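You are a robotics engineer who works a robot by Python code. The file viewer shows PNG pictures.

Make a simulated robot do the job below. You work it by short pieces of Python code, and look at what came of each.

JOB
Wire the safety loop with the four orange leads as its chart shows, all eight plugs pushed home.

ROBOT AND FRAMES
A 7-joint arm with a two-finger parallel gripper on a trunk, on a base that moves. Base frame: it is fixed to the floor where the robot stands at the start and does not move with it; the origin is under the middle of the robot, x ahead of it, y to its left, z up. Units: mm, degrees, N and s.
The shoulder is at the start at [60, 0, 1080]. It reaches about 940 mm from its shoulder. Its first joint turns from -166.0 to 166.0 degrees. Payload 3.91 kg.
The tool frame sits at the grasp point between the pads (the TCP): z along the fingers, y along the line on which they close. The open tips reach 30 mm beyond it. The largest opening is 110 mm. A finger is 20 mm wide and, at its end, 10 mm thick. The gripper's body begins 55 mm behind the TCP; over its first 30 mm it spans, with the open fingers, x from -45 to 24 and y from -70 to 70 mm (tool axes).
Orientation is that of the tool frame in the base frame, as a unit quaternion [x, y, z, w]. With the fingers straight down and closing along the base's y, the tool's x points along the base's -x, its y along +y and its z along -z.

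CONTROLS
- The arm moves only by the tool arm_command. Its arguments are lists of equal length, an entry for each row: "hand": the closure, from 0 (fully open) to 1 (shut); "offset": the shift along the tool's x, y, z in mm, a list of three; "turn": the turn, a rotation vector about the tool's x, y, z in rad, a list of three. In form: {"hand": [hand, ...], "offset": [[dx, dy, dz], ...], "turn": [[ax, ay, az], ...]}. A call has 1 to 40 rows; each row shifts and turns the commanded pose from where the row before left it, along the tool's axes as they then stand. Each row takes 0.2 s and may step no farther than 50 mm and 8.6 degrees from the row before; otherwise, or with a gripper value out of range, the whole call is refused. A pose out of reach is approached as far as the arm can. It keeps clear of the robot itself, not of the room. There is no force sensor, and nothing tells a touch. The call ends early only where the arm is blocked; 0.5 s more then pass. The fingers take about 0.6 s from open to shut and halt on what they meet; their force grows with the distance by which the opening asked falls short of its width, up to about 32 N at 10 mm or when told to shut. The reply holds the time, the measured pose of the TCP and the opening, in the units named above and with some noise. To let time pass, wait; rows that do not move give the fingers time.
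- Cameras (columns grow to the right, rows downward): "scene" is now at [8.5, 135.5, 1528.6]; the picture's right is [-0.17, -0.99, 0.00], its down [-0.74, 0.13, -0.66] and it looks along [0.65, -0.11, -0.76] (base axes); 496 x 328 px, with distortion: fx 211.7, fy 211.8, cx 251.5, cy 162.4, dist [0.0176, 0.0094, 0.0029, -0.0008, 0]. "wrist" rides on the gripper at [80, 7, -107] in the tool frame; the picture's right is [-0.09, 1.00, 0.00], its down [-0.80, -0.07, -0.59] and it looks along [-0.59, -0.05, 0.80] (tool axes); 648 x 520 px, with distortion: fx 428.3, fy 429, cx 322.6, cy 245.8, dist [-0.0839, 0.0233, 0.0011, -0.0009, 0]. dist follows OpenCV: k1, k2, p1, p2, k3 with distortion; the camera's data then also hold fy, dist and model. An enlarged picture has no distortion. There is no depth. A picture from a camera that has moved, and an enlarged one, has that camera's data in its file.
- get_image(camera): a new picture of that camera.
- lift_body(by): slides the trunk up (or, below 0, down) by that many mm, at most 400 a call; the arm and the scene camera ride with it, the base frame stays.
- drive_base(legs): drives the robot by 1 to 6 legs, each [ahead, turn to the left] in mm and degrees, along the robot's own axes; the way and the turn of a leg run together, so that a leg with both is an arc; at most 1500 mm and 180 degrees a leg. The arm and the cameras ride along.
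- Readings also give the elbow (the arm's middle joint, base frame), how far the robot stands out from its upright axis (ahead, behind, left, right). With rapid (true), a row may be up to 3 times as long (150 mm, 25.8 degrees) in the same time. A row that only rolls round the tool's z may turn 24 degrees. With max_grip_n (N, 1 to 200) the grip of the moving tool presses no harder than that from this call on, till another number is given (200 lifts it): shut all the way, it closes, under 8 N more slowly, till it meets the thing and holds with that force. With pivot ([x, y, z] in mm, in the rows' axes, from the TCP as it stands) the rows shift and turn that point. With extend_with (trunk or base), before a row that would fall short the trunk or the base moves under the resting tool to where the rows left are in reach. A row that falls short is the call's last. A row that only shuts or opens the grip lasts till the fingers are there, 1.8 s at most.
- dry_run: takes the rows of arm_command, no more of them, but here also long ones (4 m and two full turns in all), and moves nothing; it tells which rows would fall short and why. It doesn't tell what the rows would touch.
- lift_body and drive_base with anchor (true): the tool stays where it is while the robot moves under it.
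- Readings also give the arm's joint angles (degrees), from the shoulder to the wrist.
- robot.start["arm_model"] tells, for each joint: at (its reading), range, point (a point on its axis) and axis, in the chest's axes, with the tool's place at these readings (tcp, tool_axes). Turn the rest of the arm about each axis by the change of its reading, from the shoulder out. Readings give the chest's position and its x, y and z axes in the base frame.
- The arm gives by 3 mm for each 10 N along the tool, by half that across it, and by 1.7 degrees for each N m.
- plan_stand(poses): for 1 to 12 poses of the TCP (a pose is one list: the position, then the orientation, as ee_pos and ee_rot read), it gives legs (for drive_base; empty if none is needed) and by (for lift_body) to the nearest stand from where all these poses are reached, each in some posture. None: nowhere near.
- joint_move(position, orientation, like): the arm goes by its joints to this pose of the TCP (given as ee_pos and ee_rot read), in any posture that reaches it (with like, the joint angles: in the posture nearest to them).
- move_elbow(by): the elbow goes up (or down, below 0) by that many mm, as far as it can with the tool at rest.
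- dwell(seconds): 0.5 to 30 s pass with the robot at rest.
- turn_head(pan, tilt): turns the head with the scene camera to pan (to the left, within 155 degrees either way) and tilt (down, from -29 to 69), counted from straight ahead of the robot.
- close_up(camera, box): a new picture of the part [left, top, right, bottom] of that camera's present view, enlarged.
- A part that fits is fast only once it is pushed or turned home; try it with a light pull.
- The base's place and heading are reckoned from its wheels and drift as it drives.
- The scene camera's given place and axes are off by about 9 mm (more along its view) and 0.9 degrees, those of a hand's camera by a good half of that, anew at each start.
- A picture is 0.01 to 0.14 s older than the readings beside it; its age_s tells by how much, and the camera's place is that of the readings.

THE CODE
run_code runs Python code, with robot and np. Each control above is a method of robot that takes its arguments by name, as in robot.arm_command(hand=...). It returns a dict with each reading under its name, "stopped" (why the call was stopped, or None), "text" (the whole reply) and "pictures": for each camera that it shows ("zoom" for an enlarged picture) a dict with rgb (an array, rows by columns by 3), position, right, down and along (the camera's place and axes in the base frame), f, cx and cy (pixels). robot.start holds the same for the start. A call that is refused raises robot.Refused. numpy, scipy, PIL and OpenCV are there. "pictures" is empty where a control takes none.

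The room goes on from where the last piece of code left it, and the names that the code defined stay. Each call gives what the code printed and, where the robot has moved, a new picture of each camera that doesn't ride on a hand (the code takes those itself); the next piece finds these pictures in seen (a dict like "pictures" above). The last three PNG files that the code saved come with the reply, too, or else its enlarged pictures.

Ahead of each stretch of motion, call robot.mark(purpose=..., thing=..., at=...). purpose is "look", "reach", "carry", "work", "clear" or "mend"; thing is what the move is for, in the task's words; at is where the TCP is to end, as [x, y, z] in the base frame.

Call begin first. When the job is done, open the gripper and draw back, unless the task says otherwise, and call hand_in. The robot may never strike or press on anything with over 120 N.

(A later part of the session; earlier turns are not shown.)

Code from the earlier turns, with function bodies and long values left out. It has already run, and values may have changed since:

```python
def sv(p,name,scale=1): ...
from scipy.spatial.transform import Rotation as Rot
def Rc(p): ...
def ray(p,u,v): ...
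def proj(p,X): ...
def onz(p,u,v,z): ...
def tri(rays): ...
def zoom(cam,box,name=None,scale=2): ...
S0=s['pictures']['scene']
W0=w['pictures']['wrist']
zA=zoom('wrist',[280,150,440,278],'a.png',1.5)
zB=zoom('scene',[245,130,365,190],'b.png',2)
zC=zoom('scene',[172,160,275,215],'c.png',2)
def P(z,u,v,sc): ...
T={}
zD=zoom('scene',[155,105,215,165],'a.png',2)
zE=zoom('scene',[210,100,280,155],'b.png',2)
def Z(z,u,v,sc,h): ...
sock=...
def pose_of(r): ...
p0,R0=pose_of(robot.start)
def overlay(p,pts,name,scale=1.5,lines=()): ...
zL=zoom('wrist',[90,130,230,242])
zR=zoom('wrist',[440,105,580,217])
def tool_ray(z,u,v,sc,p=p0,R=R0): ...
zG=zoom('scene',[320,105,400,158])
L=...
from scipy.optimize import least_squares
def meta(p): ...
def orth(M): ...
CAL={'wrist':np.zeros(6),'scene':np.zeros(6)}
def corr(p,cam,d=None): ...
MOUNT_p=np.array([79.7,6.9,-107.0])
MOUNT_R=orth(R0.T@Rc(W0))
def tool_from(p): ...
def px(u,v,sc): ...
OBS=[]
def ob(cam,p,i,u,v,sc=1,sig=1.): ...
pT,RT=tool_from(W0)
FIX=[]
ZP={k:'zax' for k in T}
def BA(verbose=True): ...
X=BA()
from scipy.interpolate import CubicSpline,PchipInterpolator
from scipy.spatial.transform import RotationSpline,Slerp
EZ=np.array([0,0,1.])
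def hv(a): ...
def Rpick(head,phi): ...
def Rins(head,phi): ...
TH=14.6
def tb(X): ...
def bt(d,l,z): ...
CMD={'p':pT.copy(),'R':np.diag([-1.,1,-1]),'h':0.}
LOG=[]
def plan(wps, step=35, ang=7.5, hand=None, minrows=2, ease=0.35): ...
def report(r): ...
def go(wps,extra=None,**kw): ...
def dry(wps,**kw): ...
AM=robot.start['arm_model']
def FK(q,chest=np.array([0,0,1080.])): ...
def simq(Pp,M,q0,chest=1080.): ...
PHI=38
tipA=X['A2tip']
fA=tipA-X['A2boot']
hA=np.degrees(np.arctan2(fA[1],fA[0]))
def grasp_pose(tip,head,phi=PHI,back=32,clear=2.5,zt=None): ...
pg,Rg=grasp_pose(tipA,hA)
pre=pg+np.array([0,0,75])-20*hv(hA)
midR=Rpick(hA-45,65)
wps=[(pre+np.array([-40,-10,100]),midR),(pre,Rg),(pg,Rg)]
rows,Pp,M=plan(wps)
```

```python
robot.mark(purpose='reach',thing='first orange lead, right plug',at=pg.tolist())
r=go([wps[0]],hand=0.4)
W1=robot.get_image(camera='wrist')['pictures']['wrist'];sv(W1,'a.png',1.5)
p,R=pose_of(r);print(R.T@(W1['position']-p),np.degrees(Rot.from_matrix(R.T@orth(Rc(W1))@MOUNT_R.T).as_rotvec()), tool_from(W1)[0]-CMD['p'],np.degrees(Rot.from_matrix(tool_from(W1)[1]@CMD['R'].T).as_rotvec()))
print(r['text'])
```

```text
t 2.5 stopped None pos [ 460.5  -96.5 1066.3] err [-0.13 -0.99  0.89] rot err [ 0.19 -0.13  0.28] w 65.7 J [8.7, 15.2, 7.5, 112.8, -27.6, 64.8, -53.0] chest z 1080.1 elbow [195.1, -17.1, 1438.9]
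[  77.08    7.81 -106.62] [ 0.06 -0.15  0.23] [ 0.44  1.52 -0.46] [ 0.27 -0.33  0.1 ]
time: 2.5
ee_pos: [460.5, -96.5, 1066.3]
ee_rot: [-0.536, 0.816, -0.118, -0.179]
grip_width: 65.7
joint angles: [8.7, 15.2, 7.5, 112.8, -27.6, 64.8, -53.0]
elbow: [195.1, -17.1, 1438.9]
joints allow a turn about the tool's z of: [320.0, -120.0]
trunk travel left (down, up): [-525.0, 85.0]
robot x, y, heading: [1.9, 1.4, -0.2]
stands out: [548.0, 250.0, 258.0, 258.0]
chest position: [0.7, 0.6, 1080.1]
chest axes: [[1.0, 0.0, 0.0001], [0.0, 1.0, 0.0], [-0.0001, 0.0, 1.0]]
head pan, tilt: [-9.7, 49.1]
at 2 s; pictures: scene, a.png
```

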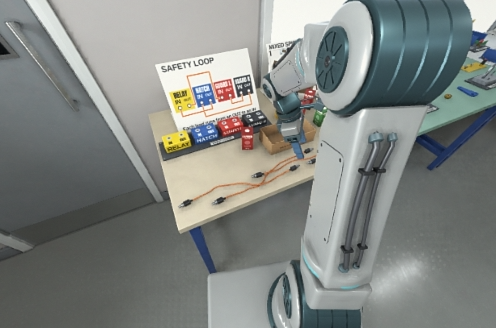

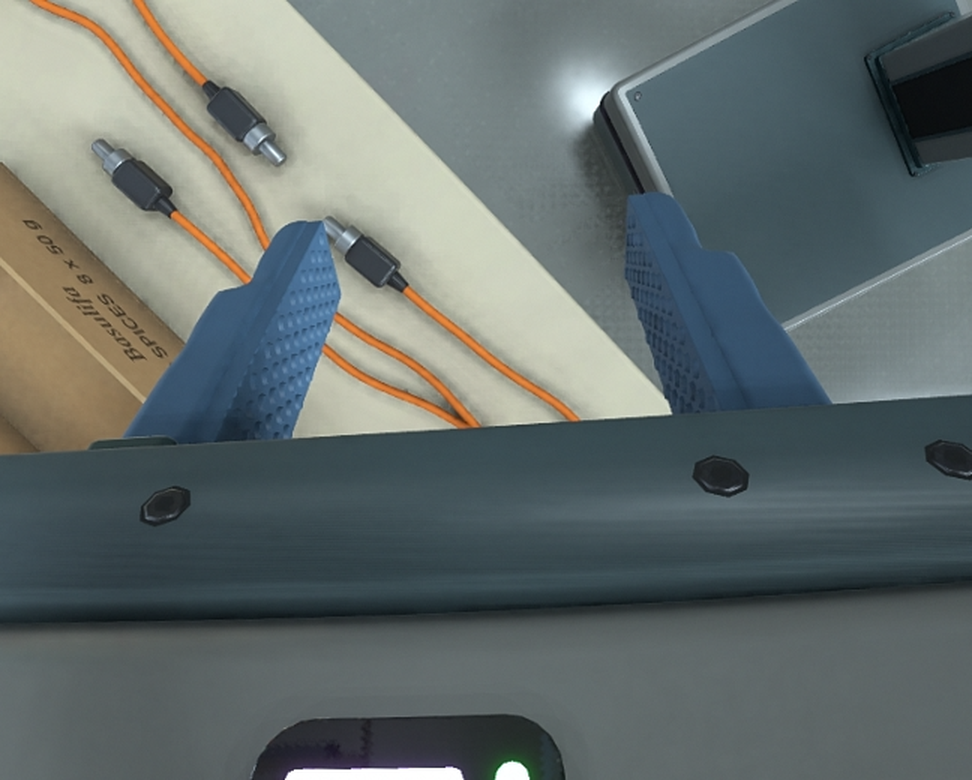

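```python
import time
for i in range(4):
    q=robot.get_image(camera='wrist')['pictures']['wrist'];print(q['position'],q['along']*1000,q['right']*1000,q['age_s']);time.sleep(.3)
print(W1['position'],W1['along']*1000)
print(FK(LAST['joint angles'])[0],CMD['p'])
z1a=zoom('wrist',[50,45,200,165],'a.png',1.5)
z1b=zoom('wrist',[185,125,305,221],'b.png',1.5)
z1c=zoom('wrist',[380,110,500,206],'c.png',1.5)
```

```text
[ 443.2 -116.6 1195.4] [ 131.9  163.5 -977.7] [-881.2  471.1  -40. ] 0.022
[ 443.2 -116.6 1195.4] [ 131.9  163.5 -977.7] [-881.2  471.1  -40. ] 0.022
[ 443.2 -116.6 1195.4] [ 131.9  163.5 -977.7] [-881.2  471.1  -40. ] 0.022
[ 443.2 -116.6 1195.4] [ 131.9  163.5 -977.7] [-881.2  471.1  -40. ] 0.022
[ 443.2 -116.6 1195.4] [ 131.9  163.5 -977.7]
[ 460.45  -95.76 1065.86] [ 460.63  -95.51 1065.41]
at 2 s; pictures: a.png, b.png, c.png
```

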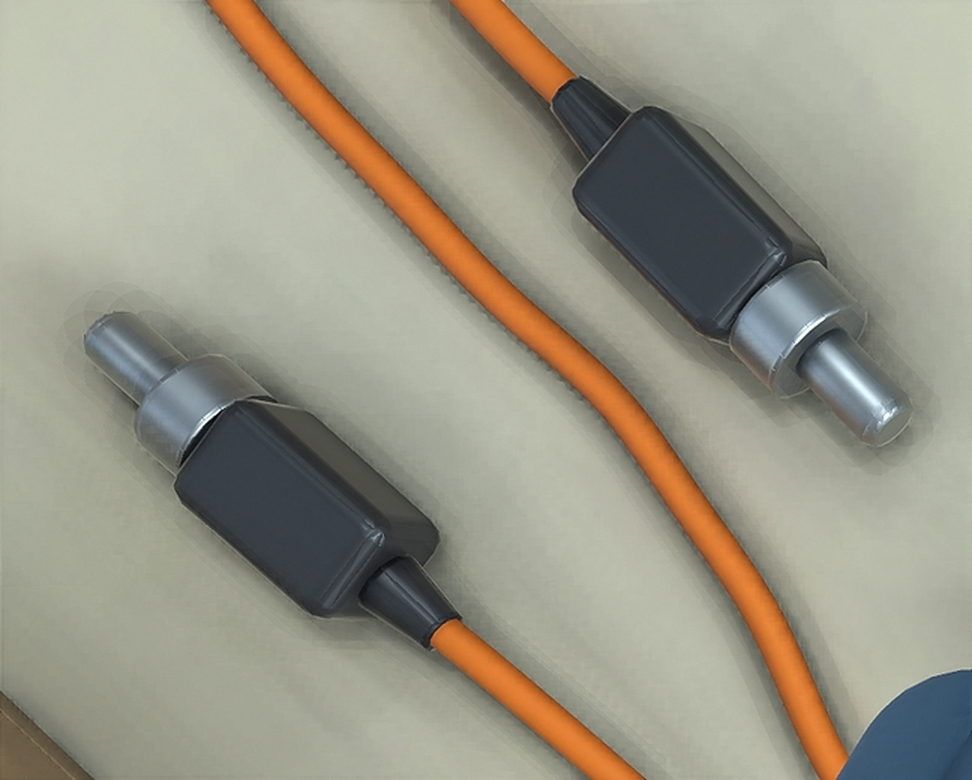

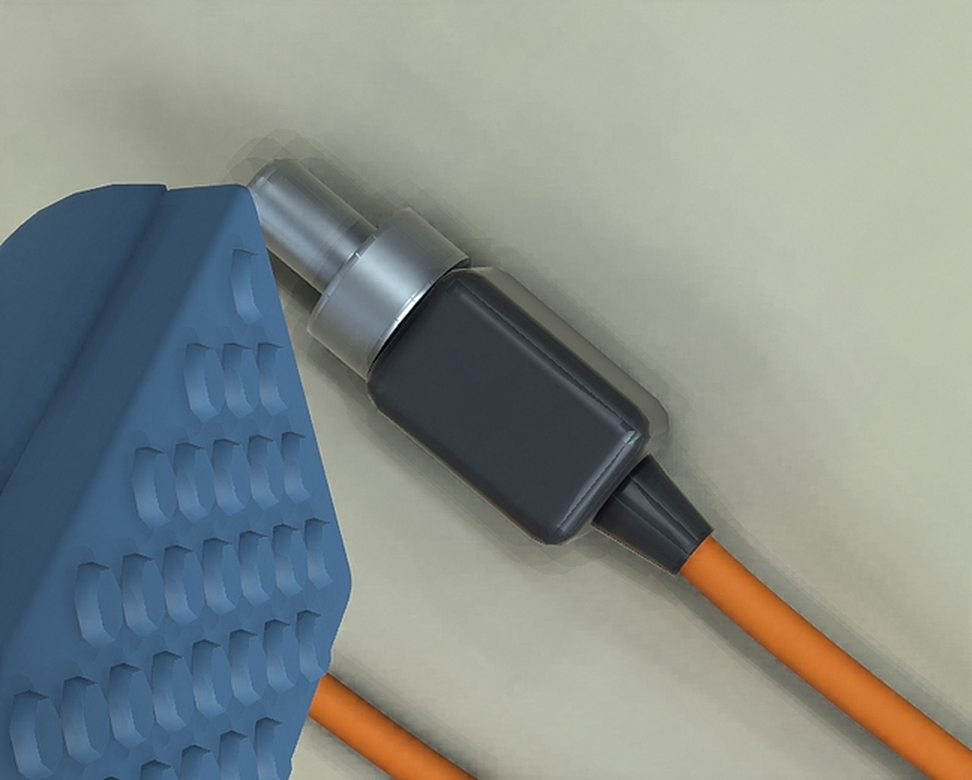

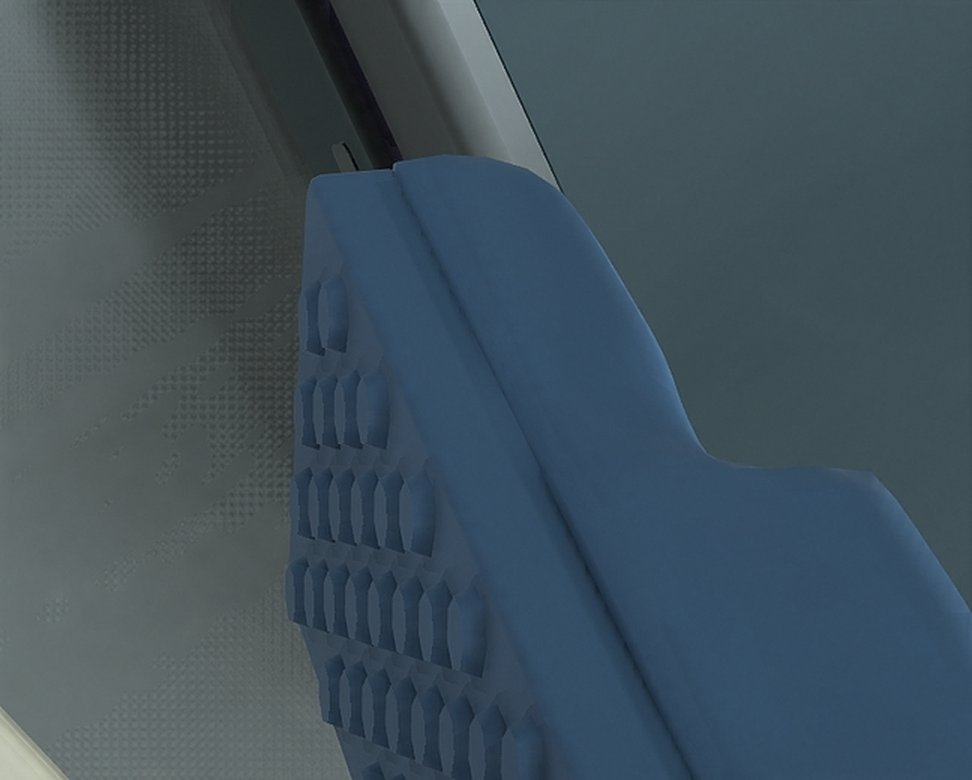

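```python
def vkey(cam,m): return (cam,)+tuple(np.round(m['position'],1))
def BA(verbose=True,ps=0.7,rs_=0.15):
    ids=sorted({o[2] for o in OBS})
    X0=[]
    for i in ids:
        rs=[ray(corr(o[1],o[0]),*o[3]) for o in OBS if o[2]==i]
        X0.append(tri(rs)[0] if len({vkey(o[0],o[1]) for o in OBS if o[2]==i})>1 else rs[0][0]+rs[0][1]*(880-rs[0][0][2])/rs[0][1][2])
    gs=sorted(set(ZP.values()));vs=sorted({vkey(o[0],o[1]) for o in OBS if o[0]=='wrist'})
    a=12+len(gs);b=a+6*len(vs)
    x0=np.r_[CAL['wrist'],CAL['scene'],[880.]*len(gs),np.zeros(6*len(vs)),np.ravel(X0)]
    def res(x):
        d={'wrist':x[:6],'scene':x[6:12]};G=dict(zip(gs,x[12:a]));V=dict(zip(vs,x[a:b].reshape(-1,6)));X=dict(zip(ids,x[b:].reshape(-1,3)))
        r=[]
        for cam,m,i,uv,sg in OBS: r+=list((proj(corr(m,cam,d[cam]+V.get(vkey(cam,m),0)),X[i])[0]-uv)/sg)
        for cam,m,Xf,uv,sg in FIX: r+=list((proj(corr(m,cam,d[cam]),Xf)[0]-uv)/sg)
        r+=list(x[:6]/[6,6,12,.6,.6,.6])+list(x[6:12]/[8,8,14,.9,.9,.9])
        r+=list((x[a:b].reshape(-1,6)/[ps,ps,ps,rs_,rs_,rs_]).ravel())
        r+=[(X[i][2]-G[ZP[i]])/0.5 for i in ids if i in ZP]
        return np.array(r)
    s=least_squares(res,x0,loss='soft_l1',f_scale=2);x=s.x
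    CAL['wrist'],CAL['scene']=x[:6],x[6:12]
    X=dict(zip(ids,x[b:].reshape(-1,3)));globals()['VD']=dict(zip(vs,x[a:b].reshape(-1,6)));globals()['ZG']=dict(zip(gs,x[12:a]))
    if verbose:
        cov=np.linalg.inv(s.jac.T@s.jac);sd=np.sqrt(np.diag(cov))
        print('wrist',x[:6],sd[:6]);print('scene',x[6:12],sd[6:12]);print(ZG,sd[12:a]);print(x[a:b].reshape(-1,6))
        r=res(x);print('rms',np.sqrt(np.mean(r**2)),'max',np.abs(r).max())
        for n,o in enumerate(OBS):
            if np.abs(r[2*n:2*n+2]).max()>2: print(' out',o[0],o[2],r[2*n:2*n+2])
        print('fix',r[2*len(OBS):2*len(OBS)+2*len(FIX)])
    return X
ob('wrist',z1a,'B2tip',104,329,1.5,3);ob('wrist',z1a,'B2boot',443,633,1.5,2)
ob('wrist',z1a,'D1tip',891,426,1.5,2);ob('wrist',z1a,'D1boot',566,91,1.5,3)
ob('wrist',z1b,'A2tip',261,180,1.5,4);ob('wrist',z1b,'A2boot',695,554,1.5,2)
pT1,RT1=tool_from(W1)
for z,sg,uvs in ((z1b,-1,[(248,183),(356,588)]),(z1c,1,[(309,176),(287,605)])):
    for uv,x in zip(uvs,(10,-10)): FIX.append(('wrist',meta(z),pT1+RT1@np.array([x,sg*33,30]),px(*uv,1.5),8))
X=BA()
for k,v in X.items(): print(k,v)
tipA=X['A2tip'];fA=tipA-X['A2boot'];hA=np.degrees(np.arctan2(fA[1],fA[0]));print(hA,np.linalg.norm(fA))
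pg,Rg=grasp_pose(tipA,hA);print(pg)
```

```text
wrist [ 2.16  8.52 13.81 -0.61 -0.23 -0.11] [0.86 0.74 0.54 0.28 0.3  0.2 ]
scene [-2.06 -1.94  2.02 -0.33  0.13 -0.92] [5.31 3.92 4.79 0.26 0.31 0.41]
{'zax': np.float64(867.1040359468849)} [3.67]
[[-0.04  0.03  0.08 -0.01 -0.01  0.01]
 [ 0.02  0.09 -0.09 -0.01 -0.01 -0.01]]
rms 0.38432748607807515 max 1.4193369164867289
fix [-0.34 -0.61  0.26  0.8   0.1  -0.48 -0.27  0.7  -0.07  0.4  -0.03 -0.63  0.47 -0.61  0.46  0.77 -0.32 -0.46 -0.25  0.08]
A2boot [ 508.13 -103.95  867.13]
A2tip [ 526.69 -152.09  867.08]
B2boot [ 593.41 -192.43  867.12]
B2tip [ 609.94 -241.51  867.04]
D1boot [ 545.63 -236.65  867.14]
D1tip [ 531.54 -186.54  867.11]
-68.91993283534927 51.58770999995224
[ 508.89 -105.92  887.93]
at 2 s; pictures: none, as the robot has not moved
```

```python
pre=pg+np.array([0,0,45])-12*hv(hA)
r=go([(pre,Rg)],hand=1-36/110)
W2=robot.get_image(camera='wrist')['pictures']['wrist'];sv(W2,'a.png',1.5)
def chk(W,r):
    p,R=pose_of(r);print('mount',R.T@(W['position']-p),np.degrees(Rot.from_matrix(R.T@orth(Rc(W))@MOUNT_R.T).as_rotvec()),'vs cmd', tool_from(W)[0]-CMD['p'],np.degrees(Rot.from_matrix(tool_from(W)[1]@CMD['R'].T).as_rotvec()),'FK',FK(r['joint angles'],np.array([0,0,r['chest position'][2]]))[0]-CMD['p'])
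chk(W2,r)
def zoom_at(cam,X3,half,name=None,scale=1.5,W=None):
    W=W or robot.get_image(camera=cam)['pictures'][cam]
    u,v=proj(corr(W,cam),X3)[0];H,Wd=W['rgb'].shape[:2];hh=half*H/Wd
    u=np.clip(u,half,Wd-half);v=np.clip(v,hh,H-hh)
    return zoom(cam,[u-half,v-hh,u+half,v+hh],name,scale)
z2a=zoom_at('wrist',(X['A2tip']+X['A2boot'])/2,85,'b.png')
z2b=zoom_at('wrist',(X['D1tip']+X['B2boot'])/2,130,'c.png')
```

```text
t 4.6 stopped None pos [503.9 -94.7 931.4] err [-0.67  0.02 -1.53] rot err [-0.04  0.08 -0.09] w 36.2 J [-8.0, 33.2, 0.3, 127.8, -87.3, 50.3, -24.6] chest z 1080.2 elbow [297.0, 32.2, 1377.8]
mount [  79.94    6.72 -106.39] [ 0.11 -0.2  -0.06] vs cmd [-0.33 -0.03 -1.84] [0.15 0.13 0.03] FK [-1.47  0.16 -0.66]
at 5 s; pictures: scene, a.png, b.png, c.png
```

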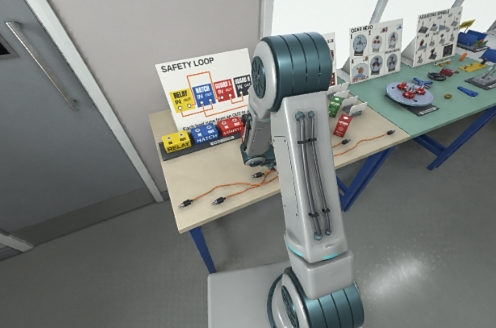

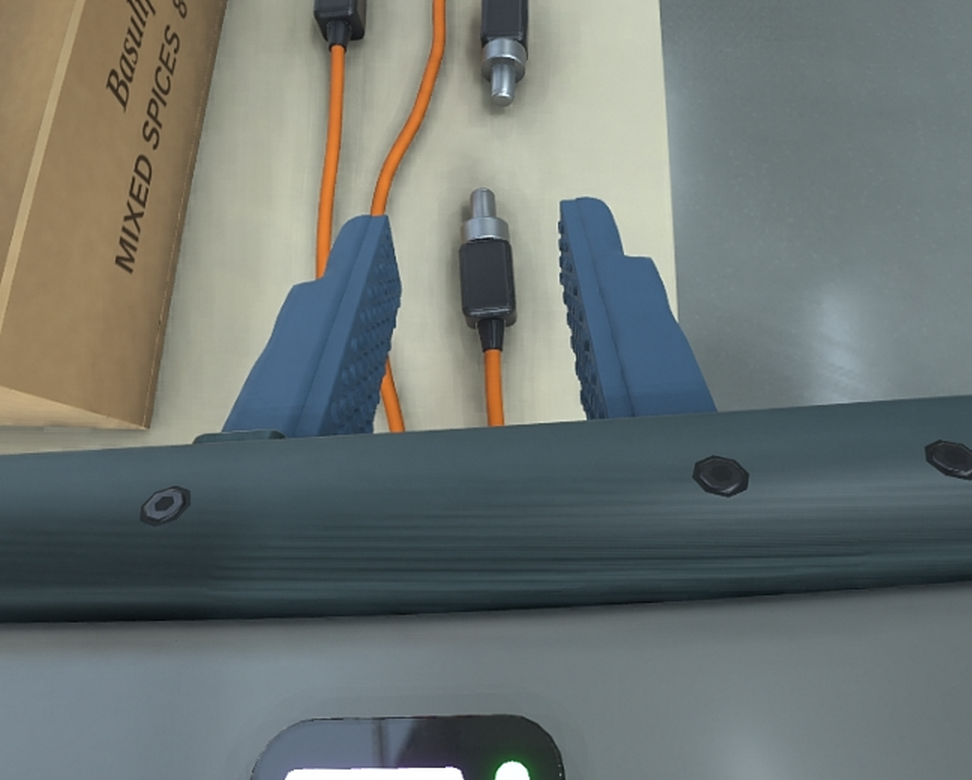

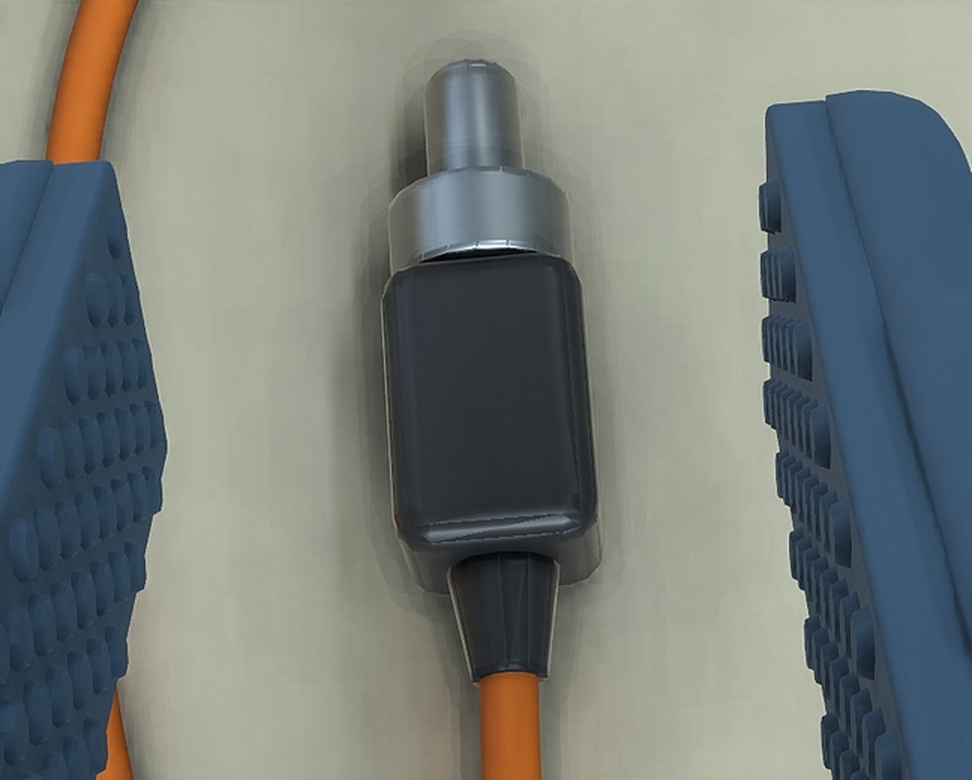

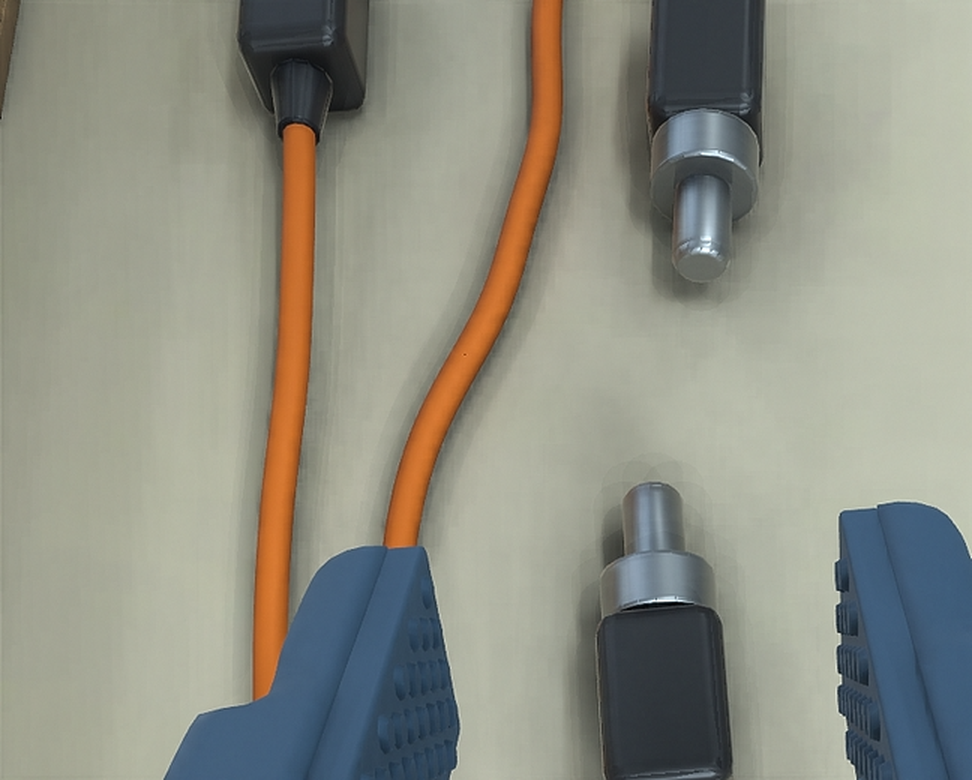

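```python
ob('wrist',z2a,'A2tip',471,73,1.5,3);ob('wrist',z2a,'A2boot',510,680,1.5,3)
ob('wrist',z2b,'D1tip',701,266,1.5,2);ob('wrist',z2b,'B2boot',299,133,1.5,2)
X=BA()
for k,v in X.items(): print(k,v)
tipA=X['A2tip'];fA=tipA-X['A2boot'];hA=np.degrees(np.arctan2(fA[1],fA[0]));print(hA,np.linalg.norm(fA))
c=corr(z2a,'wrist',CAL['wrist']+VD[vkey('wrist',z2a)]);za=tipA[2]
def Zc(z,u,v,sc,h,cam='wrist'): return Z(corr(z,cam,CAL[cam]+VD.get(vkey(cam,z),0)),u,v,sc,h)
def pl(Xp): d=Xp-tipA;return np.array([d@hv(hA),d@hv(hA+90),d[2]])
for n,uv,dz in [('pinL',(426,130),0),('pinR',(522,130),0),('colL',(389,225),0),('colR',(571,225),0),('colfrontL',(388,207),0),('colfrontR',(568,200),0),('bodyL',(387,400),6),('bodyR',(590,400),6),('bodyfront',(480,257),8),('bodyrear',(495,540),8),('cabL',(481,720),0),('cabR',(540,720),0),('bottomrear',(585,582),-8),('coltopfront',(478,167),7.5),('coltoprear',(480,248),7.5)]:
    print(n,pl(Zc(z2a,*uv,1.5,za+dz)))
zH=zoom('scene',[320,100,420,166],'a.png',2)
zI=zoom('scene',[225,110,295,190],'b.png',2)
```

```text
wrist [ 2.83  8.73 13.79 -0.53 -0.49 -0.11] [0.74 0.6  0.54 0.22 0.25 0.2 ]
scene [-2.99 -1.42  4.55 -0.27  0.31 -0.93] [5.05 3.79 3.46 0.21 0.29 0.4 ]
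{'zax': np.float64(866.762663393992)} [2.]
[[-0.12  0.23  0.09 -0.09 -0.04  0.01]
 [-0.23 -0.32  0.09  0.07 -0.03  0.  ]
 [ 0.01  0.59 -0.28 -0.04 -0.01  0.01]]
rms 0.4254761453879247 max 1.4546310405276703
fix [-0.18 -0.53  0.47  0.82  0.06 -0.68 -0.19  0.59 -0.07  0.42 -0.1  -0.64  0.46 -0.58  0.52  0.77 -0.44 -0.57 -0.26  0.02]
A2boot [ 508.64 -105.56  866.9 ]
A2tip [ 527.49 -153.87  866.81]
B2boot [ 594.1 -194.3  866.7]
B2tip [ 610.76 -243.62  866.69]
D1boot [ 546.22 -238.55  866.81]
D1tip [ 532.11 -188.2   866.68]
-68.67606111007822 51.86174476390997
pinL [-4.52  4.11  0.  ]
pinR [-5.27 -3.71  0.  ]
colL [-12.73   7.51   0.  ]
colR [-14.08  -7.14   0.  ]
colfrontL [-11.12   7.52   0.  ]
colfrontR [-11.86  -7.04   0.  ]
bodyL [-30.46   7.78   6.  ]
bodyR [-31.79  -7.69   6.  ]
bodyfront [-20.17  -0.07   8.  ]
bodyrear [-43.15   0.06   8.  ]
cabL [-54.67   2.32   0.  ]
cabR [-55.01  -2.16   0.  ]
bottomrear [-41.57  -6.21  -8.  ]
coltopfront [-12.29  -0.3    7.5 ]
coltoprear [-19.17  -0.09   7.5 ]
at 5 s; pictures: a.png, b.png
```

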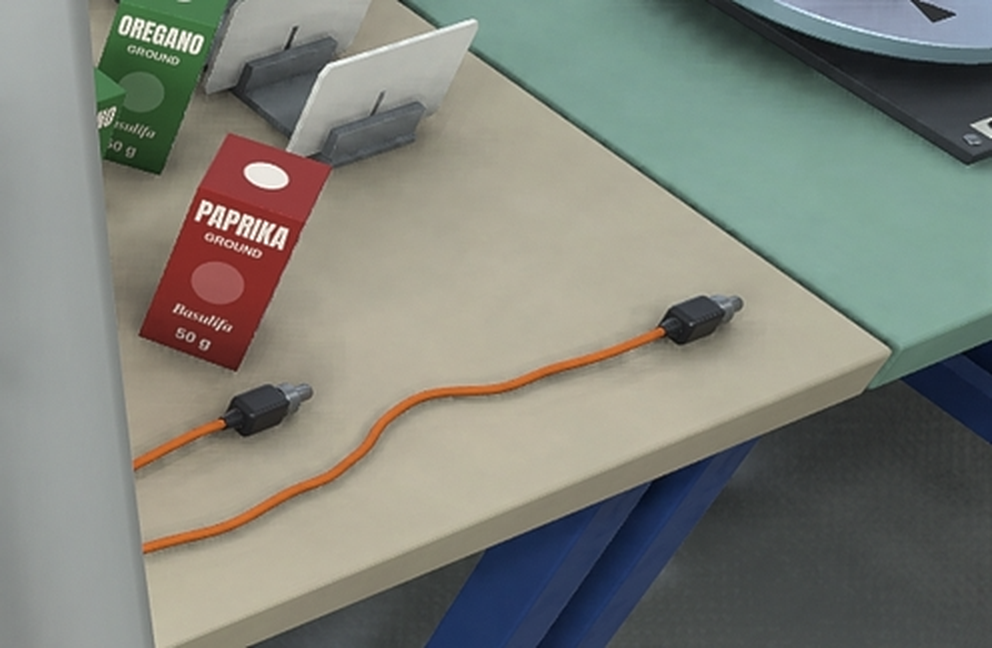

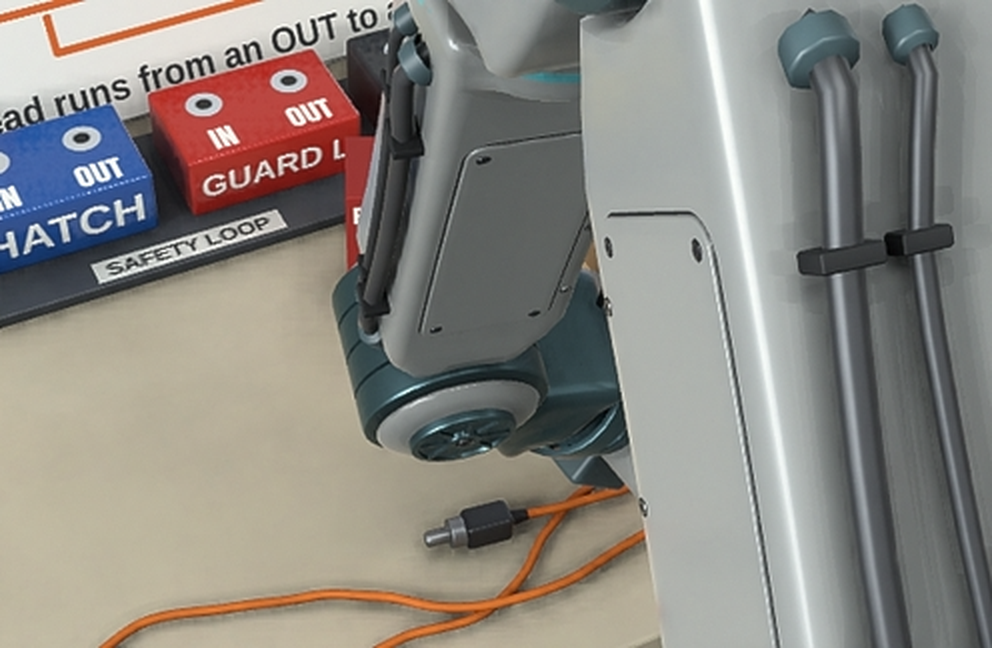

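```python
ZT=tipA[2]-8
pg,Rg=grasp_pose(tipA,hA,back=31,clear=3.0,zt=ZT);print(pg)
r=go([(pg,Rg)],hand=1-30/110,step=18)
W3=robot.get_image(camera='wrist')['pictures']['wrist'];chk(W3,r)
z3a=zoom_at('wrist',(X['A2tip']+X['A2boot'])/2,108,'a.png')
```

```text
[ 509.86 -108.71  888.16]
t 5.6 stopped None pos [ 508.5 -108.2  888.3] err [-1.36  0.51  0.14] rot err [ 0.02  0.16 -0.37] w 29.7 J [-7.2, 40.3, -1.2, 126.1, -93.5, 49.0, -17.3] chest z 1080.2 elbow [332.6, 35.5, 1344.7]
mount [  78.74    6.28 -106.21] [-0.03 -0.04  0.12] vs cmd [-0.7   0.81 -1.11] [ 0.08  0.11 -0.46] FK [-0.86  0.11 -0.11]
at 6 s; pictures: scene, a.png
```

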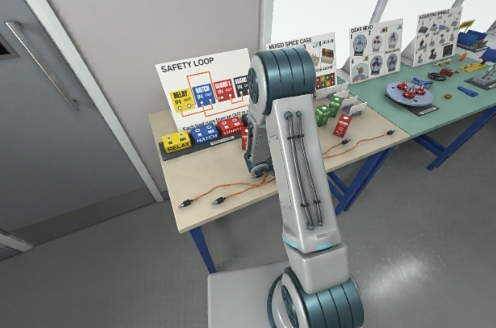

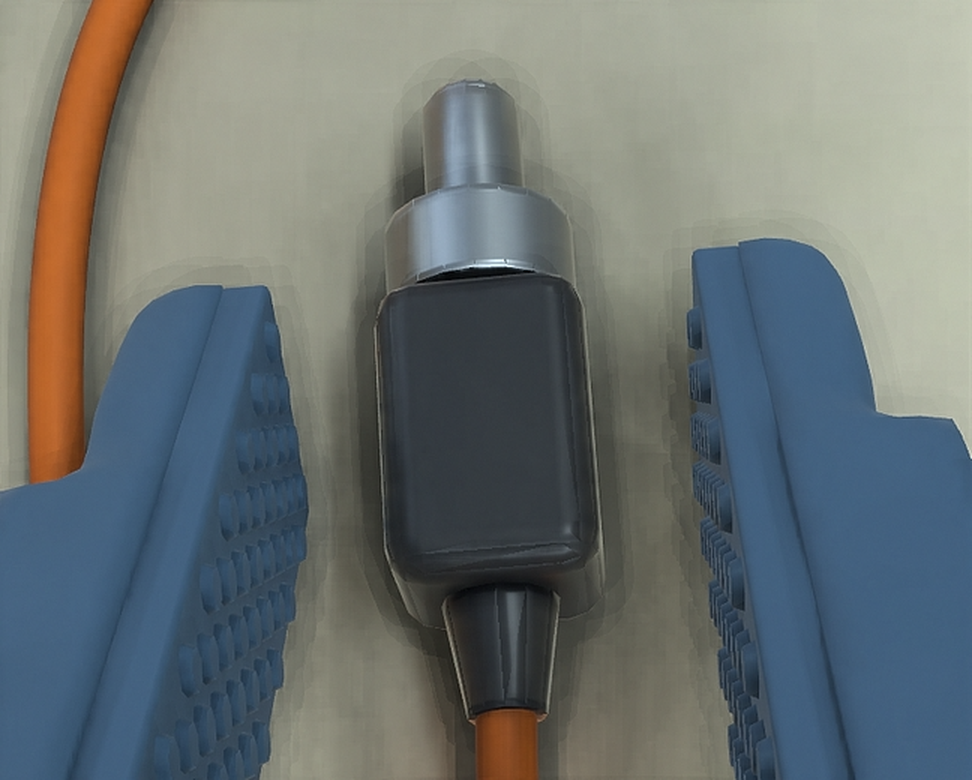

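```python
ob('wrist',z3a,'A2tip',471,97,1.5,4);ob('wrist',z3a,'A2boot',506,716,1.5,3)
X=BA()
tipA=X['A2tip'];za=tipA[2];print(X['A2tip'],X['A2boot'])
for n,uv,dz in [('pinL',(423,150),0),('pinR',(521,150),0),('colL',(386,250),0),('colR',(572,240),0),('bodyL',(380,420),6),('bodyR',(590,420),6)]:
    print(n,pl(Zc(z3a,*uv,1.5,za+dz)))
```

```text
wrist [ 2.89  8.75 13.8  -0.52 -0.51 -0.11] [0.68 0.58 0.54 0.21 0.23 0.2 ]
scene [-2.88 -1.33  5.02 -0.25  0.32 -0.92] [5.   3.75 3.22 0.2  0.29 0.4 ]
{'zax': np.float64(867.0667698073148)} [1.71]
[[-0.11  0.27  0.09 -0.11 -0.04  0.01]
 [-0.25 -0.35  0.09  0.08 -0.04  0.01]
 [ 0.04  0.45 -0.32 -0.02 -0.01  0.01]
 [-0.    0.16  0.04 -0.02 -0.   -0.01]]
rms 0.40791659136424396 max 1.4583841526648718
fix [-0.17 -0.53  0.48  0.83  0.05 -0.7  -0.18  0.57 -0.06  0.43 -0.11 -0.63  0.46 -0.58  0.52  0.77 -0.45 -0.59 -0.26  0.01]
[ 527.44 -153.99  867.13] [ 508.63 -105.7   867.2 ]
pinL [-4.34  4.03  0.  ]
pinR [-5.17 -3.79  0.  ]
colL [-12.93   7.36   0.  ]
colR [-13.53  -7.31   0.  ]
bodyL [-30.23   7.67   6.  ]
bodyR [-31.65  -7.7    6.  ]
at 6 s; pictures: none, as the robot has not moved
```

```python
def grip(h,n=1,**kw):
    r=robot.arm_command(hand=[h]*n,offset=[[0,0,0]]*n,turn=[[0,0,0]]*n,**kw);CMD['h']=h;globals()['LAST']=r;report(r);return r
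r=grip(1.0)
W4=robot.get_image(camera='wrist')['pictures']['wrist'];chk(W4,r)
HB=[225,90,405,234]
z4=zoom('wrist',HB,'a.png',1.5)
```

```text
t 6.1 stopped None pos [ 508.2 -108.1  888.2] err [-1.66  0.61  0.04] rot err [0.06 0.13 0.12] w 15.1 J [-7.2, 40.2, -1.3, 126.5, -94.3, 48.8, -17.0] chest z 1080.1 elbow [332.2, 34.1, 1346.0]
mount [  78.54    6.32 -105.47] [-0.04 -0.02 -0.09] vs cmd [-1.14  0.34 -1.84] [0.05 0.22 0.14] FK [-1.73 -0.18 -0.43]
at 6 s; pictures: scene, a.png
```

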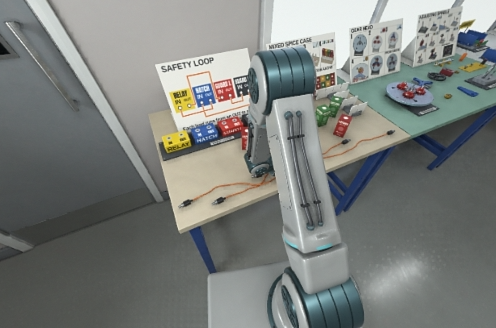

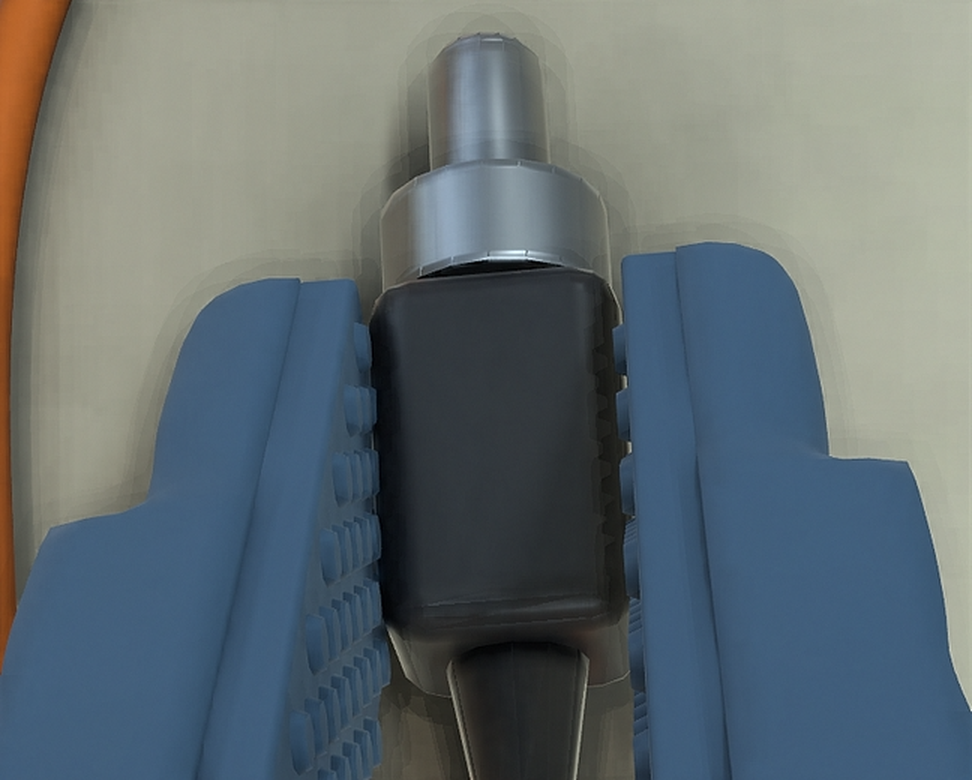

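```python
FIX=[f for f in FIX if f[0]=='scene']
FT=[] # finger corners: meta, x, side, half opening, uv, sigma
for z,sg,hw,uvs,sig in ((zL,-1,55,[(440,172),(558,505)],4),(zR,1,55,[(317,163),(265,520)],4),(z1b,-1,33,[(248,183),(356,588)],5),(z1c,1,33,[(309,176),(287,605)],6),(z2a,-1,18,[(114,162),(168,447)],4),(z2a,1,18,[(765,105)],4),(z3a,-1,15,[(269,286),(309,512)],4),(z3a,1,15,[(692,249)],4),(z4,-1,7.55,[(356,280)],4),(z4,1,7.55,[(621,256)],4)):
    for uv,x in zip(uvs,(1,-1)): FT.append((meta(z),x,sg,hw,px(*uv,1.5),sig))
CAL['fing']=np.array([0.7,10,30.])
def BA(verbose=True,ps=0.7,rs_=0.15):
    ids=sorted({o[2] for o in OBS})
    X0=[]
    for i in ids:
        rs=[ray(corr(o[1],o[0]),*o[3]) for o in OBS if o[2]==i]
        X0.append(tri(rs)[0] if len({vkey(o[0],o[1]) for o in OBS if o[2]==i})>1 else rs[0][0]+rs[0][1]*(880-rs[0][0][2])/rs[0][1][2])
    gs=sorted(set(ZP.values()));vs=sorted({vkey(o[0],o[1]) for o in OBS if o[0]=='wrist'})
    a=15+len(gs);b=a+6*len(vs)
    x0=np.r_[CAL['wrist'],CAL['scene'],CAL['fing'],[880.]*len(gs),np.zeros(6*len(vs)),np.ravel(X0)]
    def res(x):
        d={'wrist':x[:6],'scene':x[6:12]};G=dict(zip(gs,x[15:a]));V=dict(zip(vs,x[a:b].reshape(-1,6)));X=dict(zip(ids,x[b:].reshape(-1,3)))
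        r=[]
        for cam,m,i,uv,sg in OBS: r+=list((proj(corr(m,cam,d[cam]+V.get(vkey(cam,m),0)),X[i])[0]-uv)/sg)
        for cam,m,Xf,uv,sg in FIX: r+=list((proj(corr(m,cam,d[cam]),Xf)[0]-uv)/sg)
        for m,xs,sd_,hw,uv,sg in FT:
            p,R=tool_from(m);r+=list((proj(corr(m,'wrist',d['wrist']),p+R@np.array([xs*x[13],sd_*(hw+x[12]),x[14]]))[0]-uv)/sg)
        r+=list(x[:6]/[6,6,12,.6,.6,.6])+list(x[6:12]/[8,8,14,.9,.9,.9])+list((x[12:15]-[.7,10,30])/[1,.5,.5])
        r+=list((x[a:b].reshape(-1,6)/[ps,ps,ps,rs_,rs_,rs_]).ravel())
        r+=[(X[i][2]-G[ZP[i]])/0.4 for i in ids if i in ZP]
        return np.array(r)
    s=least_squares(res,x0,loss='soft_l1',f_scale=2);x=s.x
    CAL['wrist'],CAL['scene'],CAL['fing']=x[:6],x[6:12],x[12:15]
    X=dict(zip(ids,x[b:].reshape(-1,3)));globals()['VD']=dict(zip(vs,x[a:b].reshape(-1,6)));globals()['ZG']=dict(zip(gs,x[15:a]))
    if verbose:
        cov=np.linalg.inv(s.jac.T@s.jac);sd=np.sqrt(np.diag(cov))
        print('wrist',x[:6],sd[:6]);print('scene',x[6:12],sd[6:12]);print(x[12:15],ZG,sd[15:a]);print(x[a:b].reshape(-1,6))
        r=res(x);print('rms',np.sqrt(np.mean(r**2)),'max',np.abs(r).max())
        for n,o in enumerate(OBS):
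            if np.abs(r[2*n:2*n+2]).max()>2: print(' out',o[0],o[2],r[2*n:2*n+2])
        print('fix',r[2*len(OBS):2*len(OBS)+2*len(FIX)+2*len(FT)])
    return X
X=BA()
tipA=X['A2tip'];za=tipA[2];print(X['A2tip'],X['A2boot'],np.linalg.norm(X['A2tip']-X['A2boot']))
for n,uv,dz in [('pinL',(423,150),0),('pinR',(521,150),0),('colL',(386,250),0),('colR',(572,240),0),('bodyL',(380,420),6),('bodyR',(590,420),6)]:
    print(n,pl(Zc(z3a,*uv,1.5,za+dz)))
ZT=za-8
def Zs(z,u,v,sc,h): return tb(Zc(z,u,v,sc,h,'scene'))
print('plate corners',Zs(zD,263,600,2,ZT+5),Zs(zD,209,408,2,ZT+5),Zs(zE,815,288,2,ZT+5))
print('relay bottom',Zs(zD,306,518,2,ZT+6),Zs(zD,564,440,2,ZT+6))
for h in (40,44,48): print(h,'relay top',Zs(zD,279,452,2,ZT+h),Zs(zD,556,372,2,ZT+h),Zs(zD,246,341,2,ZT+h))
for k,(z,u,v) in sock.items(): print(k,Zs(z,u,v,2,ZT+44))
print('paprika base',Zs(zE,459,586,2,ZT),Zs(zE,587,584,2,ZT))
for h in (80,90): print('paprika top',Zs(zE,455,406,2,ZT+h),Zs(zE,591,403,2,ZT+h),Zs(zE,454,318,2,ZT+h),Zs(zE,587,316,2,ZT+h))
print('box',Zs(zE,800,645,2,ZT),Zs(zE,664,465,2,ZT),Zs(zB,566,162,2,ZT))
for h in (55,65): print('boxtop',Zs(zE,816,520,2,ZT+h),Zs(zE,666,333,2,ZT+h))
print('chart bottom',Zs(zD,425,288,2,ZT+2))
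for k,(z,a,b) in {'A1':(zC,(63,512),(198,443)),'B1':(zC,(384,482),(514,424)),'C1':(zC,(764,219),(885,189)),'A2':(zB,(451,367),(368,406)),'B2':(zB,(566,228),(488,260)),'C2':(zB,(872,155),(801,183)),'D1':(zB,(516,352),(603,319)),'D2':(zH,(742,302),(663,330))}.items():
    t=Zs(z,*a,2,za);bb=Zs(z,*b,2,za);d=t-bb
    print(k,t,bb,np.linalg.norm(d),np.degrees(np.arctan2(d[1],d[0])))
for uv in [(449,575),(372,287),(960,360)]: print('table',Zs(S0,*uv,2.5,ZT))
print('paprika2',Zs(zH,139,335,2,ZT),Zs(zH,237,371,2,ZT))
for uv in [(389,160),(619,121)]: 
    for h in (1100,1150): print('chart top',Zs(S0,*uv,2.5,h))
```

```text
wrist [ 2.81  9.16 11.69 -0.55 -0.44 -0.13] [0.6  0.64 0.82 0.21 0.21 0.13]
scene [-3.5  -0.13  4.5  -0.13  0.35 -0.92] [4.98 3.69 3.23 0.2  0.29 0.39]
[ 0.77  9.78 29.88] {'zax': np.float64(868.3978215732967)} [1.74]
[[-0.11  0.28  0.11 -0.11 -0.04  0.01]
 [-0.08 -0.28  0.1   0.06 -0.    0.01]
 [-0.    0.37 -0.28 -0.01 -0.01  0.01]
 [-0.01  0.09  0.06 -0.01 -0.   -0.01]]
rms 0.3567362287032506 max 1.5268103495885221
fix [-0.07  0.44 -0.13 -0.58 -0.06  0.06  0.15  0.06 -0.18  0.14 -0.26 -0.17 -0.08  0.04 -0.46  0.2   0.16  0.05  0.38 -0.9   0.32 -0.43  0.61  0.66 -0.41  0.12
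 -0.01 -0.17  0.06  0.11  0.06  0.13 -0.34 -0.28  0.46 -0.01]
[ 527.14 -153.47  868.44] [ 508.28 -105.07  868.47] 51.94825550450522
pinL [-4.32  4.04  0.  ]
pinR [-5.14 -3.81  0.  ]
colL [-12.94   7.39   0.  ]
colR [-13.54  -7.35   0.  ]
bodyL [-30.3   7.7   6. ]
bodyR [-31.72  -7.73   6.  ]
plate corners [714.96 219.8  865.44] [830.52 223.54 865.44] [ 748.36 -300.3   865.44]
relay bottom [751.08 197.54 866.44] [754.57  94.7  866.44]
40 relay top [753.87 197.69 900.44] [756.87  90.5  900.44] [822.63 199.64 900.44]
44 relay top [749.35 197.27 904.44] [752.32  90.76 904.44] [817.66 199.2  904.44]
48 relay top [744.82 196.84 908.44] [747.78  91.02 908.44] [812.7  198.76 908.44]
RI [796.74 173.62 904.44]
RO [798.34 121.51 904.44]
HI [799.75  49.43 904.44]
HO [801.21  -2.6  904.44]
LI [802.94 -74.6  904.44]
LO [ 804.08 -126.8   904.44]
GI [ 806.26 -198.63  904.44]
GO [ 807.54 -251.16  904.44]
paprika base [ 651.1  -101.29  860.44] [ 633.46 -145.47  860.44]
paprika top [ 660.09 -105.12  940.44] [ 643.03 -149.57  940.44] [ 704.24 -122.65  940.44] [ 686.58 -167.5   940.44]
paprika top [ 649.6  -101.08  950.44] [ 632.83 -144.77  950.44] [ 692.99 -118.31  950.44] [ 675.64 -162.39  950.44]
box [ 574.8  -204.3   860.44] [ 680.69 -199.39  860.44] [ 578.2  -424.48  860.44]
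boxtop [ 582.08 -209.15  915.44] [ 693.41 -203.61  915.44]
boxtop [ 573.3  -203.57  925.44] [ 682.8  -198.12  925.44]
chart bottom [874.55 127.72 862.44]
A1 [474.6  205.23 868.44] [483.46 154.41 868.44] 51.58832185207129 99.88385416935962
B1 [440.94  96.73 868.44] [445.28  45.58 868.44] 51.336699857101905 94.85688692555303
C1 [495.54 -77.79 868.44] [ 490.09 -129.17  868.44] 51.672445051906415 83.94775487422898
A2 [ 471.32 -280.66  868.44] [ 466.09 -230.5   868.44] 50.43316865299479 -84.0428308369708
B2 [ 529.39 -388.47  868.44] [ 525.78 -337.54  868.44] 51.055380345023956 -85.94367084142789
C2 [ 510.42 -577.18  868.44] [ 508.   -526.2   868.44] 51.03261721950416 -87.2878283631013
D1 [ 466.93 -315.62  868.44] [ 468.16 -368.44  868.44] 52.835536879092864 91.32849774853071
D2 [ 476.87 -814.59  868.44] [ 476.72 -762.56  868.44] 52.031596264123216 -89.83321107808305
table [397.16 219.29 860.44]
table [1065.93  239.38  860.44]
table [ 435.83 -706.33  860.44]
paprika2 [ 578.68 -534.94  860.44] [ 539.7  -561.85  860.44]
chart top [1060.28  130.73 1100.  ]
chart top [ 941.11  130.75 1150.  ]
chart top [1070.93 -306.64 1100.  ]
chart top [ 950.5 -255.2 1150. ]
at 6 s; pictures: none, as the robot has not moved
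```

```python
hA0=hA
w1=(bt(470,-205,950),Rpick(hA,46));w2=(bt(540,-110,1060),Rpick(-85,80));w3=(bt(680,-65,1075),Rpick(-110,112));w4=(bt(785,-135,990),Rpick(-129,128))
dry([w1,w2,w3,w4])
rows,Pp,M=plan([w1,w2,w3,w4]);print(simq(Pp,M,LAST['joint angles'])[::3])
robot.mark(purpose='carry',thing='first lead plug to GUARD L OUT',at=bt(787,-139,940).tolist())
r=go([w1,w2],step=28)
W5=robot.get_image(camera='wrist')['pictures']['wrist'];chk(W5,r);sv(W5,'a.png',1.5)
z5=zoom('wrist',HB,'b.png',1.5)
zoom('scene',[160,100,340,220],'c.png',2);
```

```text
18 rows
every row is in reach
[[ -7.22  40.26  -1.28 126.15 -93.96  48.91 -17.23   0.  ]
 [ -3.31  26.92   5.1  125.38 -73.5   45.37 -40.15   0.  ]
 [  5.99  20.69  17.44 111.01 -36.23  53.77 -67.34   0.  ]
 [ 10.72  25.74  23.65  95.49 -13.94  60.48 -71.03   0.  ]
 [ 12.52  35.71  27.02  80.45  -0.09  58.54 -64.85   0.  ]
 [ 14.64  44.97  27.91  71.77   6.8   49.86 -61.65   0.  ]
 [ 17.08  56.12  28.93  64.16  10.71  40.84 -62.61   0.  ]]
t 8.5 stopped None pos [ 548.9   29.2 1058.8] err [-1.39 -0.47 -1.2 ] rot err [0.24 0.13 0.12] w 15.1 J [7.8, 22.7, 19.5, 101.0, -20.0, 60.0, -74.3] chest z 1080.1 elbow [238.6, -11.6, 1414.4]
mount [  79.02    5.99 -106.65] [0.02 0.   0.08] vs cmd [-0.39  0.22 -1.66] [0.24 0.1  0.04] FK [-0.92 -0.41  0.07]
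at 9 s; pictures: scene, a.png, b.png, c.png
```

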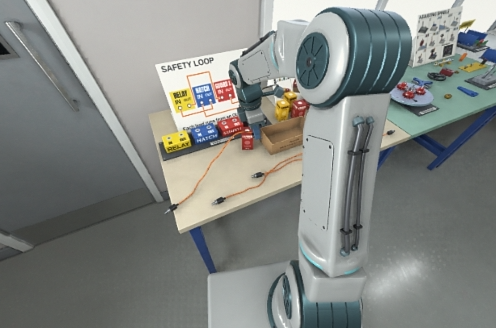

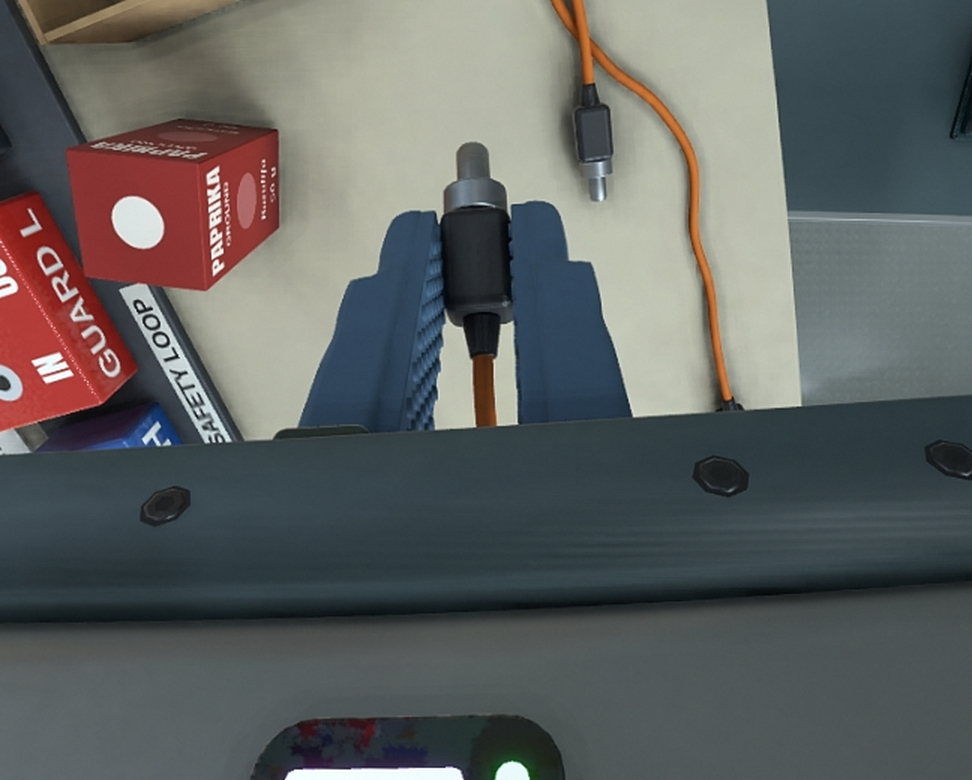

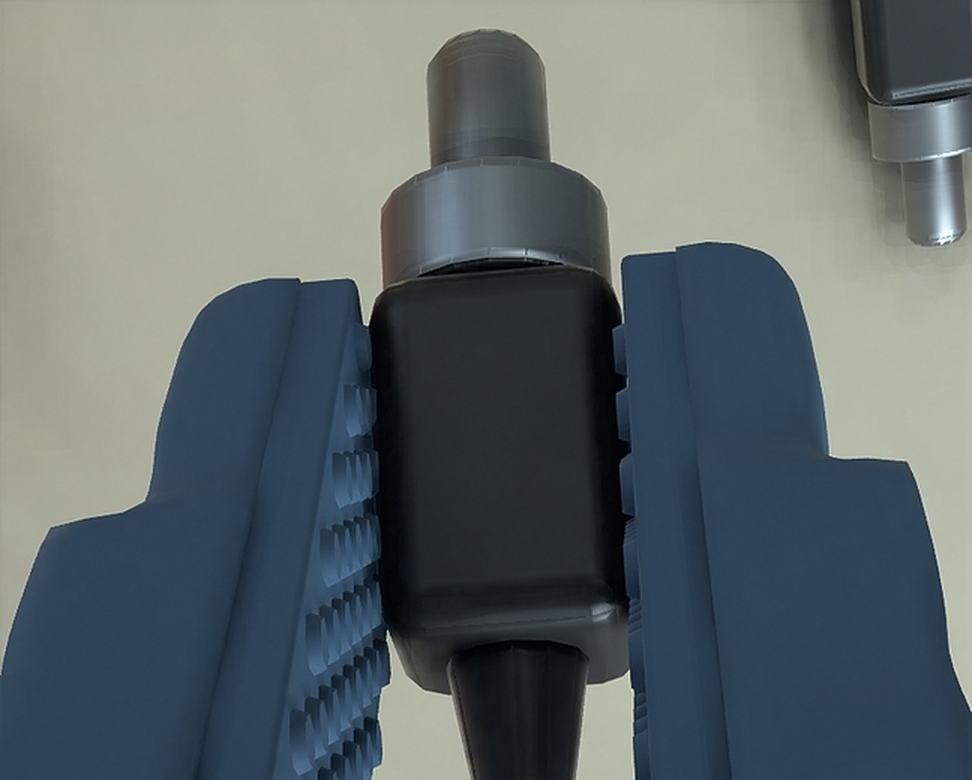

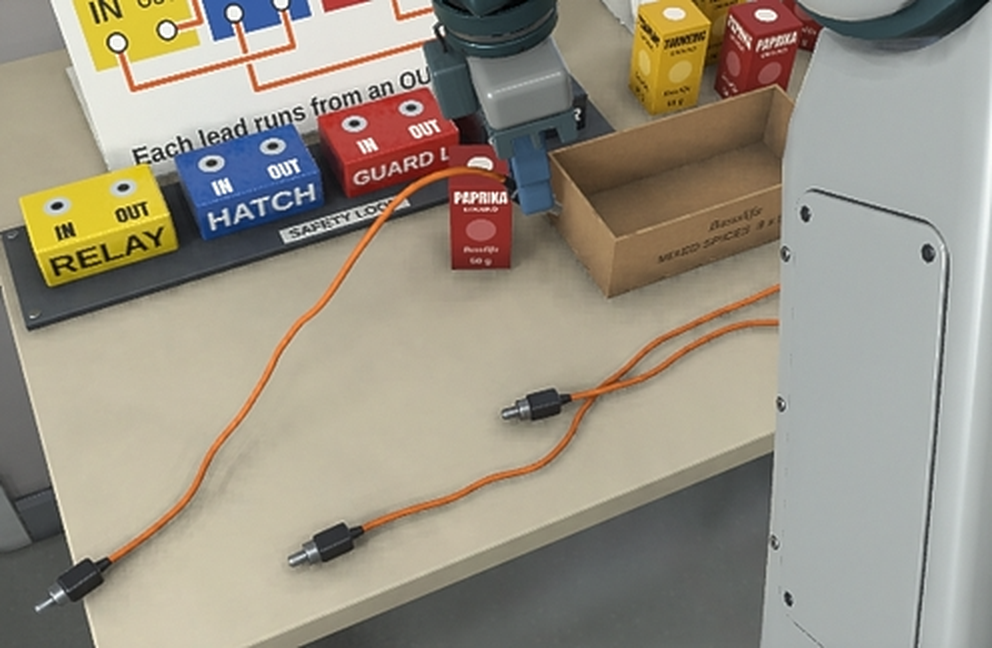

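```python
w3=(bt(700,-105,1060),Rpick(-110,114))
r=go([w3],step=28)
W6=robot.get_image(camera='wrist')['pictures']['wrist'];chk(W6,r);sv(W6,'a.png',1.5)
zoom('scene',[160,80,340,210],'c.png',2);
```

```text
t 10.7 stopped None pos [ 703.    73.6 1059.2] err [-0.86 -1.24 -0.8 ] rot err [ 0.12 -0.02  0.02] w 15.1 J [15.0, 43.0, 25.5, 71.3, 5.9, 59.1, -69.8] chest z 1080.1 elbow [337.3, -57.2, 1334.4]
mount [  79.2     5.99 -108.09] [-0.03 -0.12 -0.02] vs cmd [-0.03 -1.38  0.64] [ 0.23 -0.04  0.05] FK [ 0.02 -1.87 -0.62]
at 11 s; pictures: scene, a.png, c.png
```

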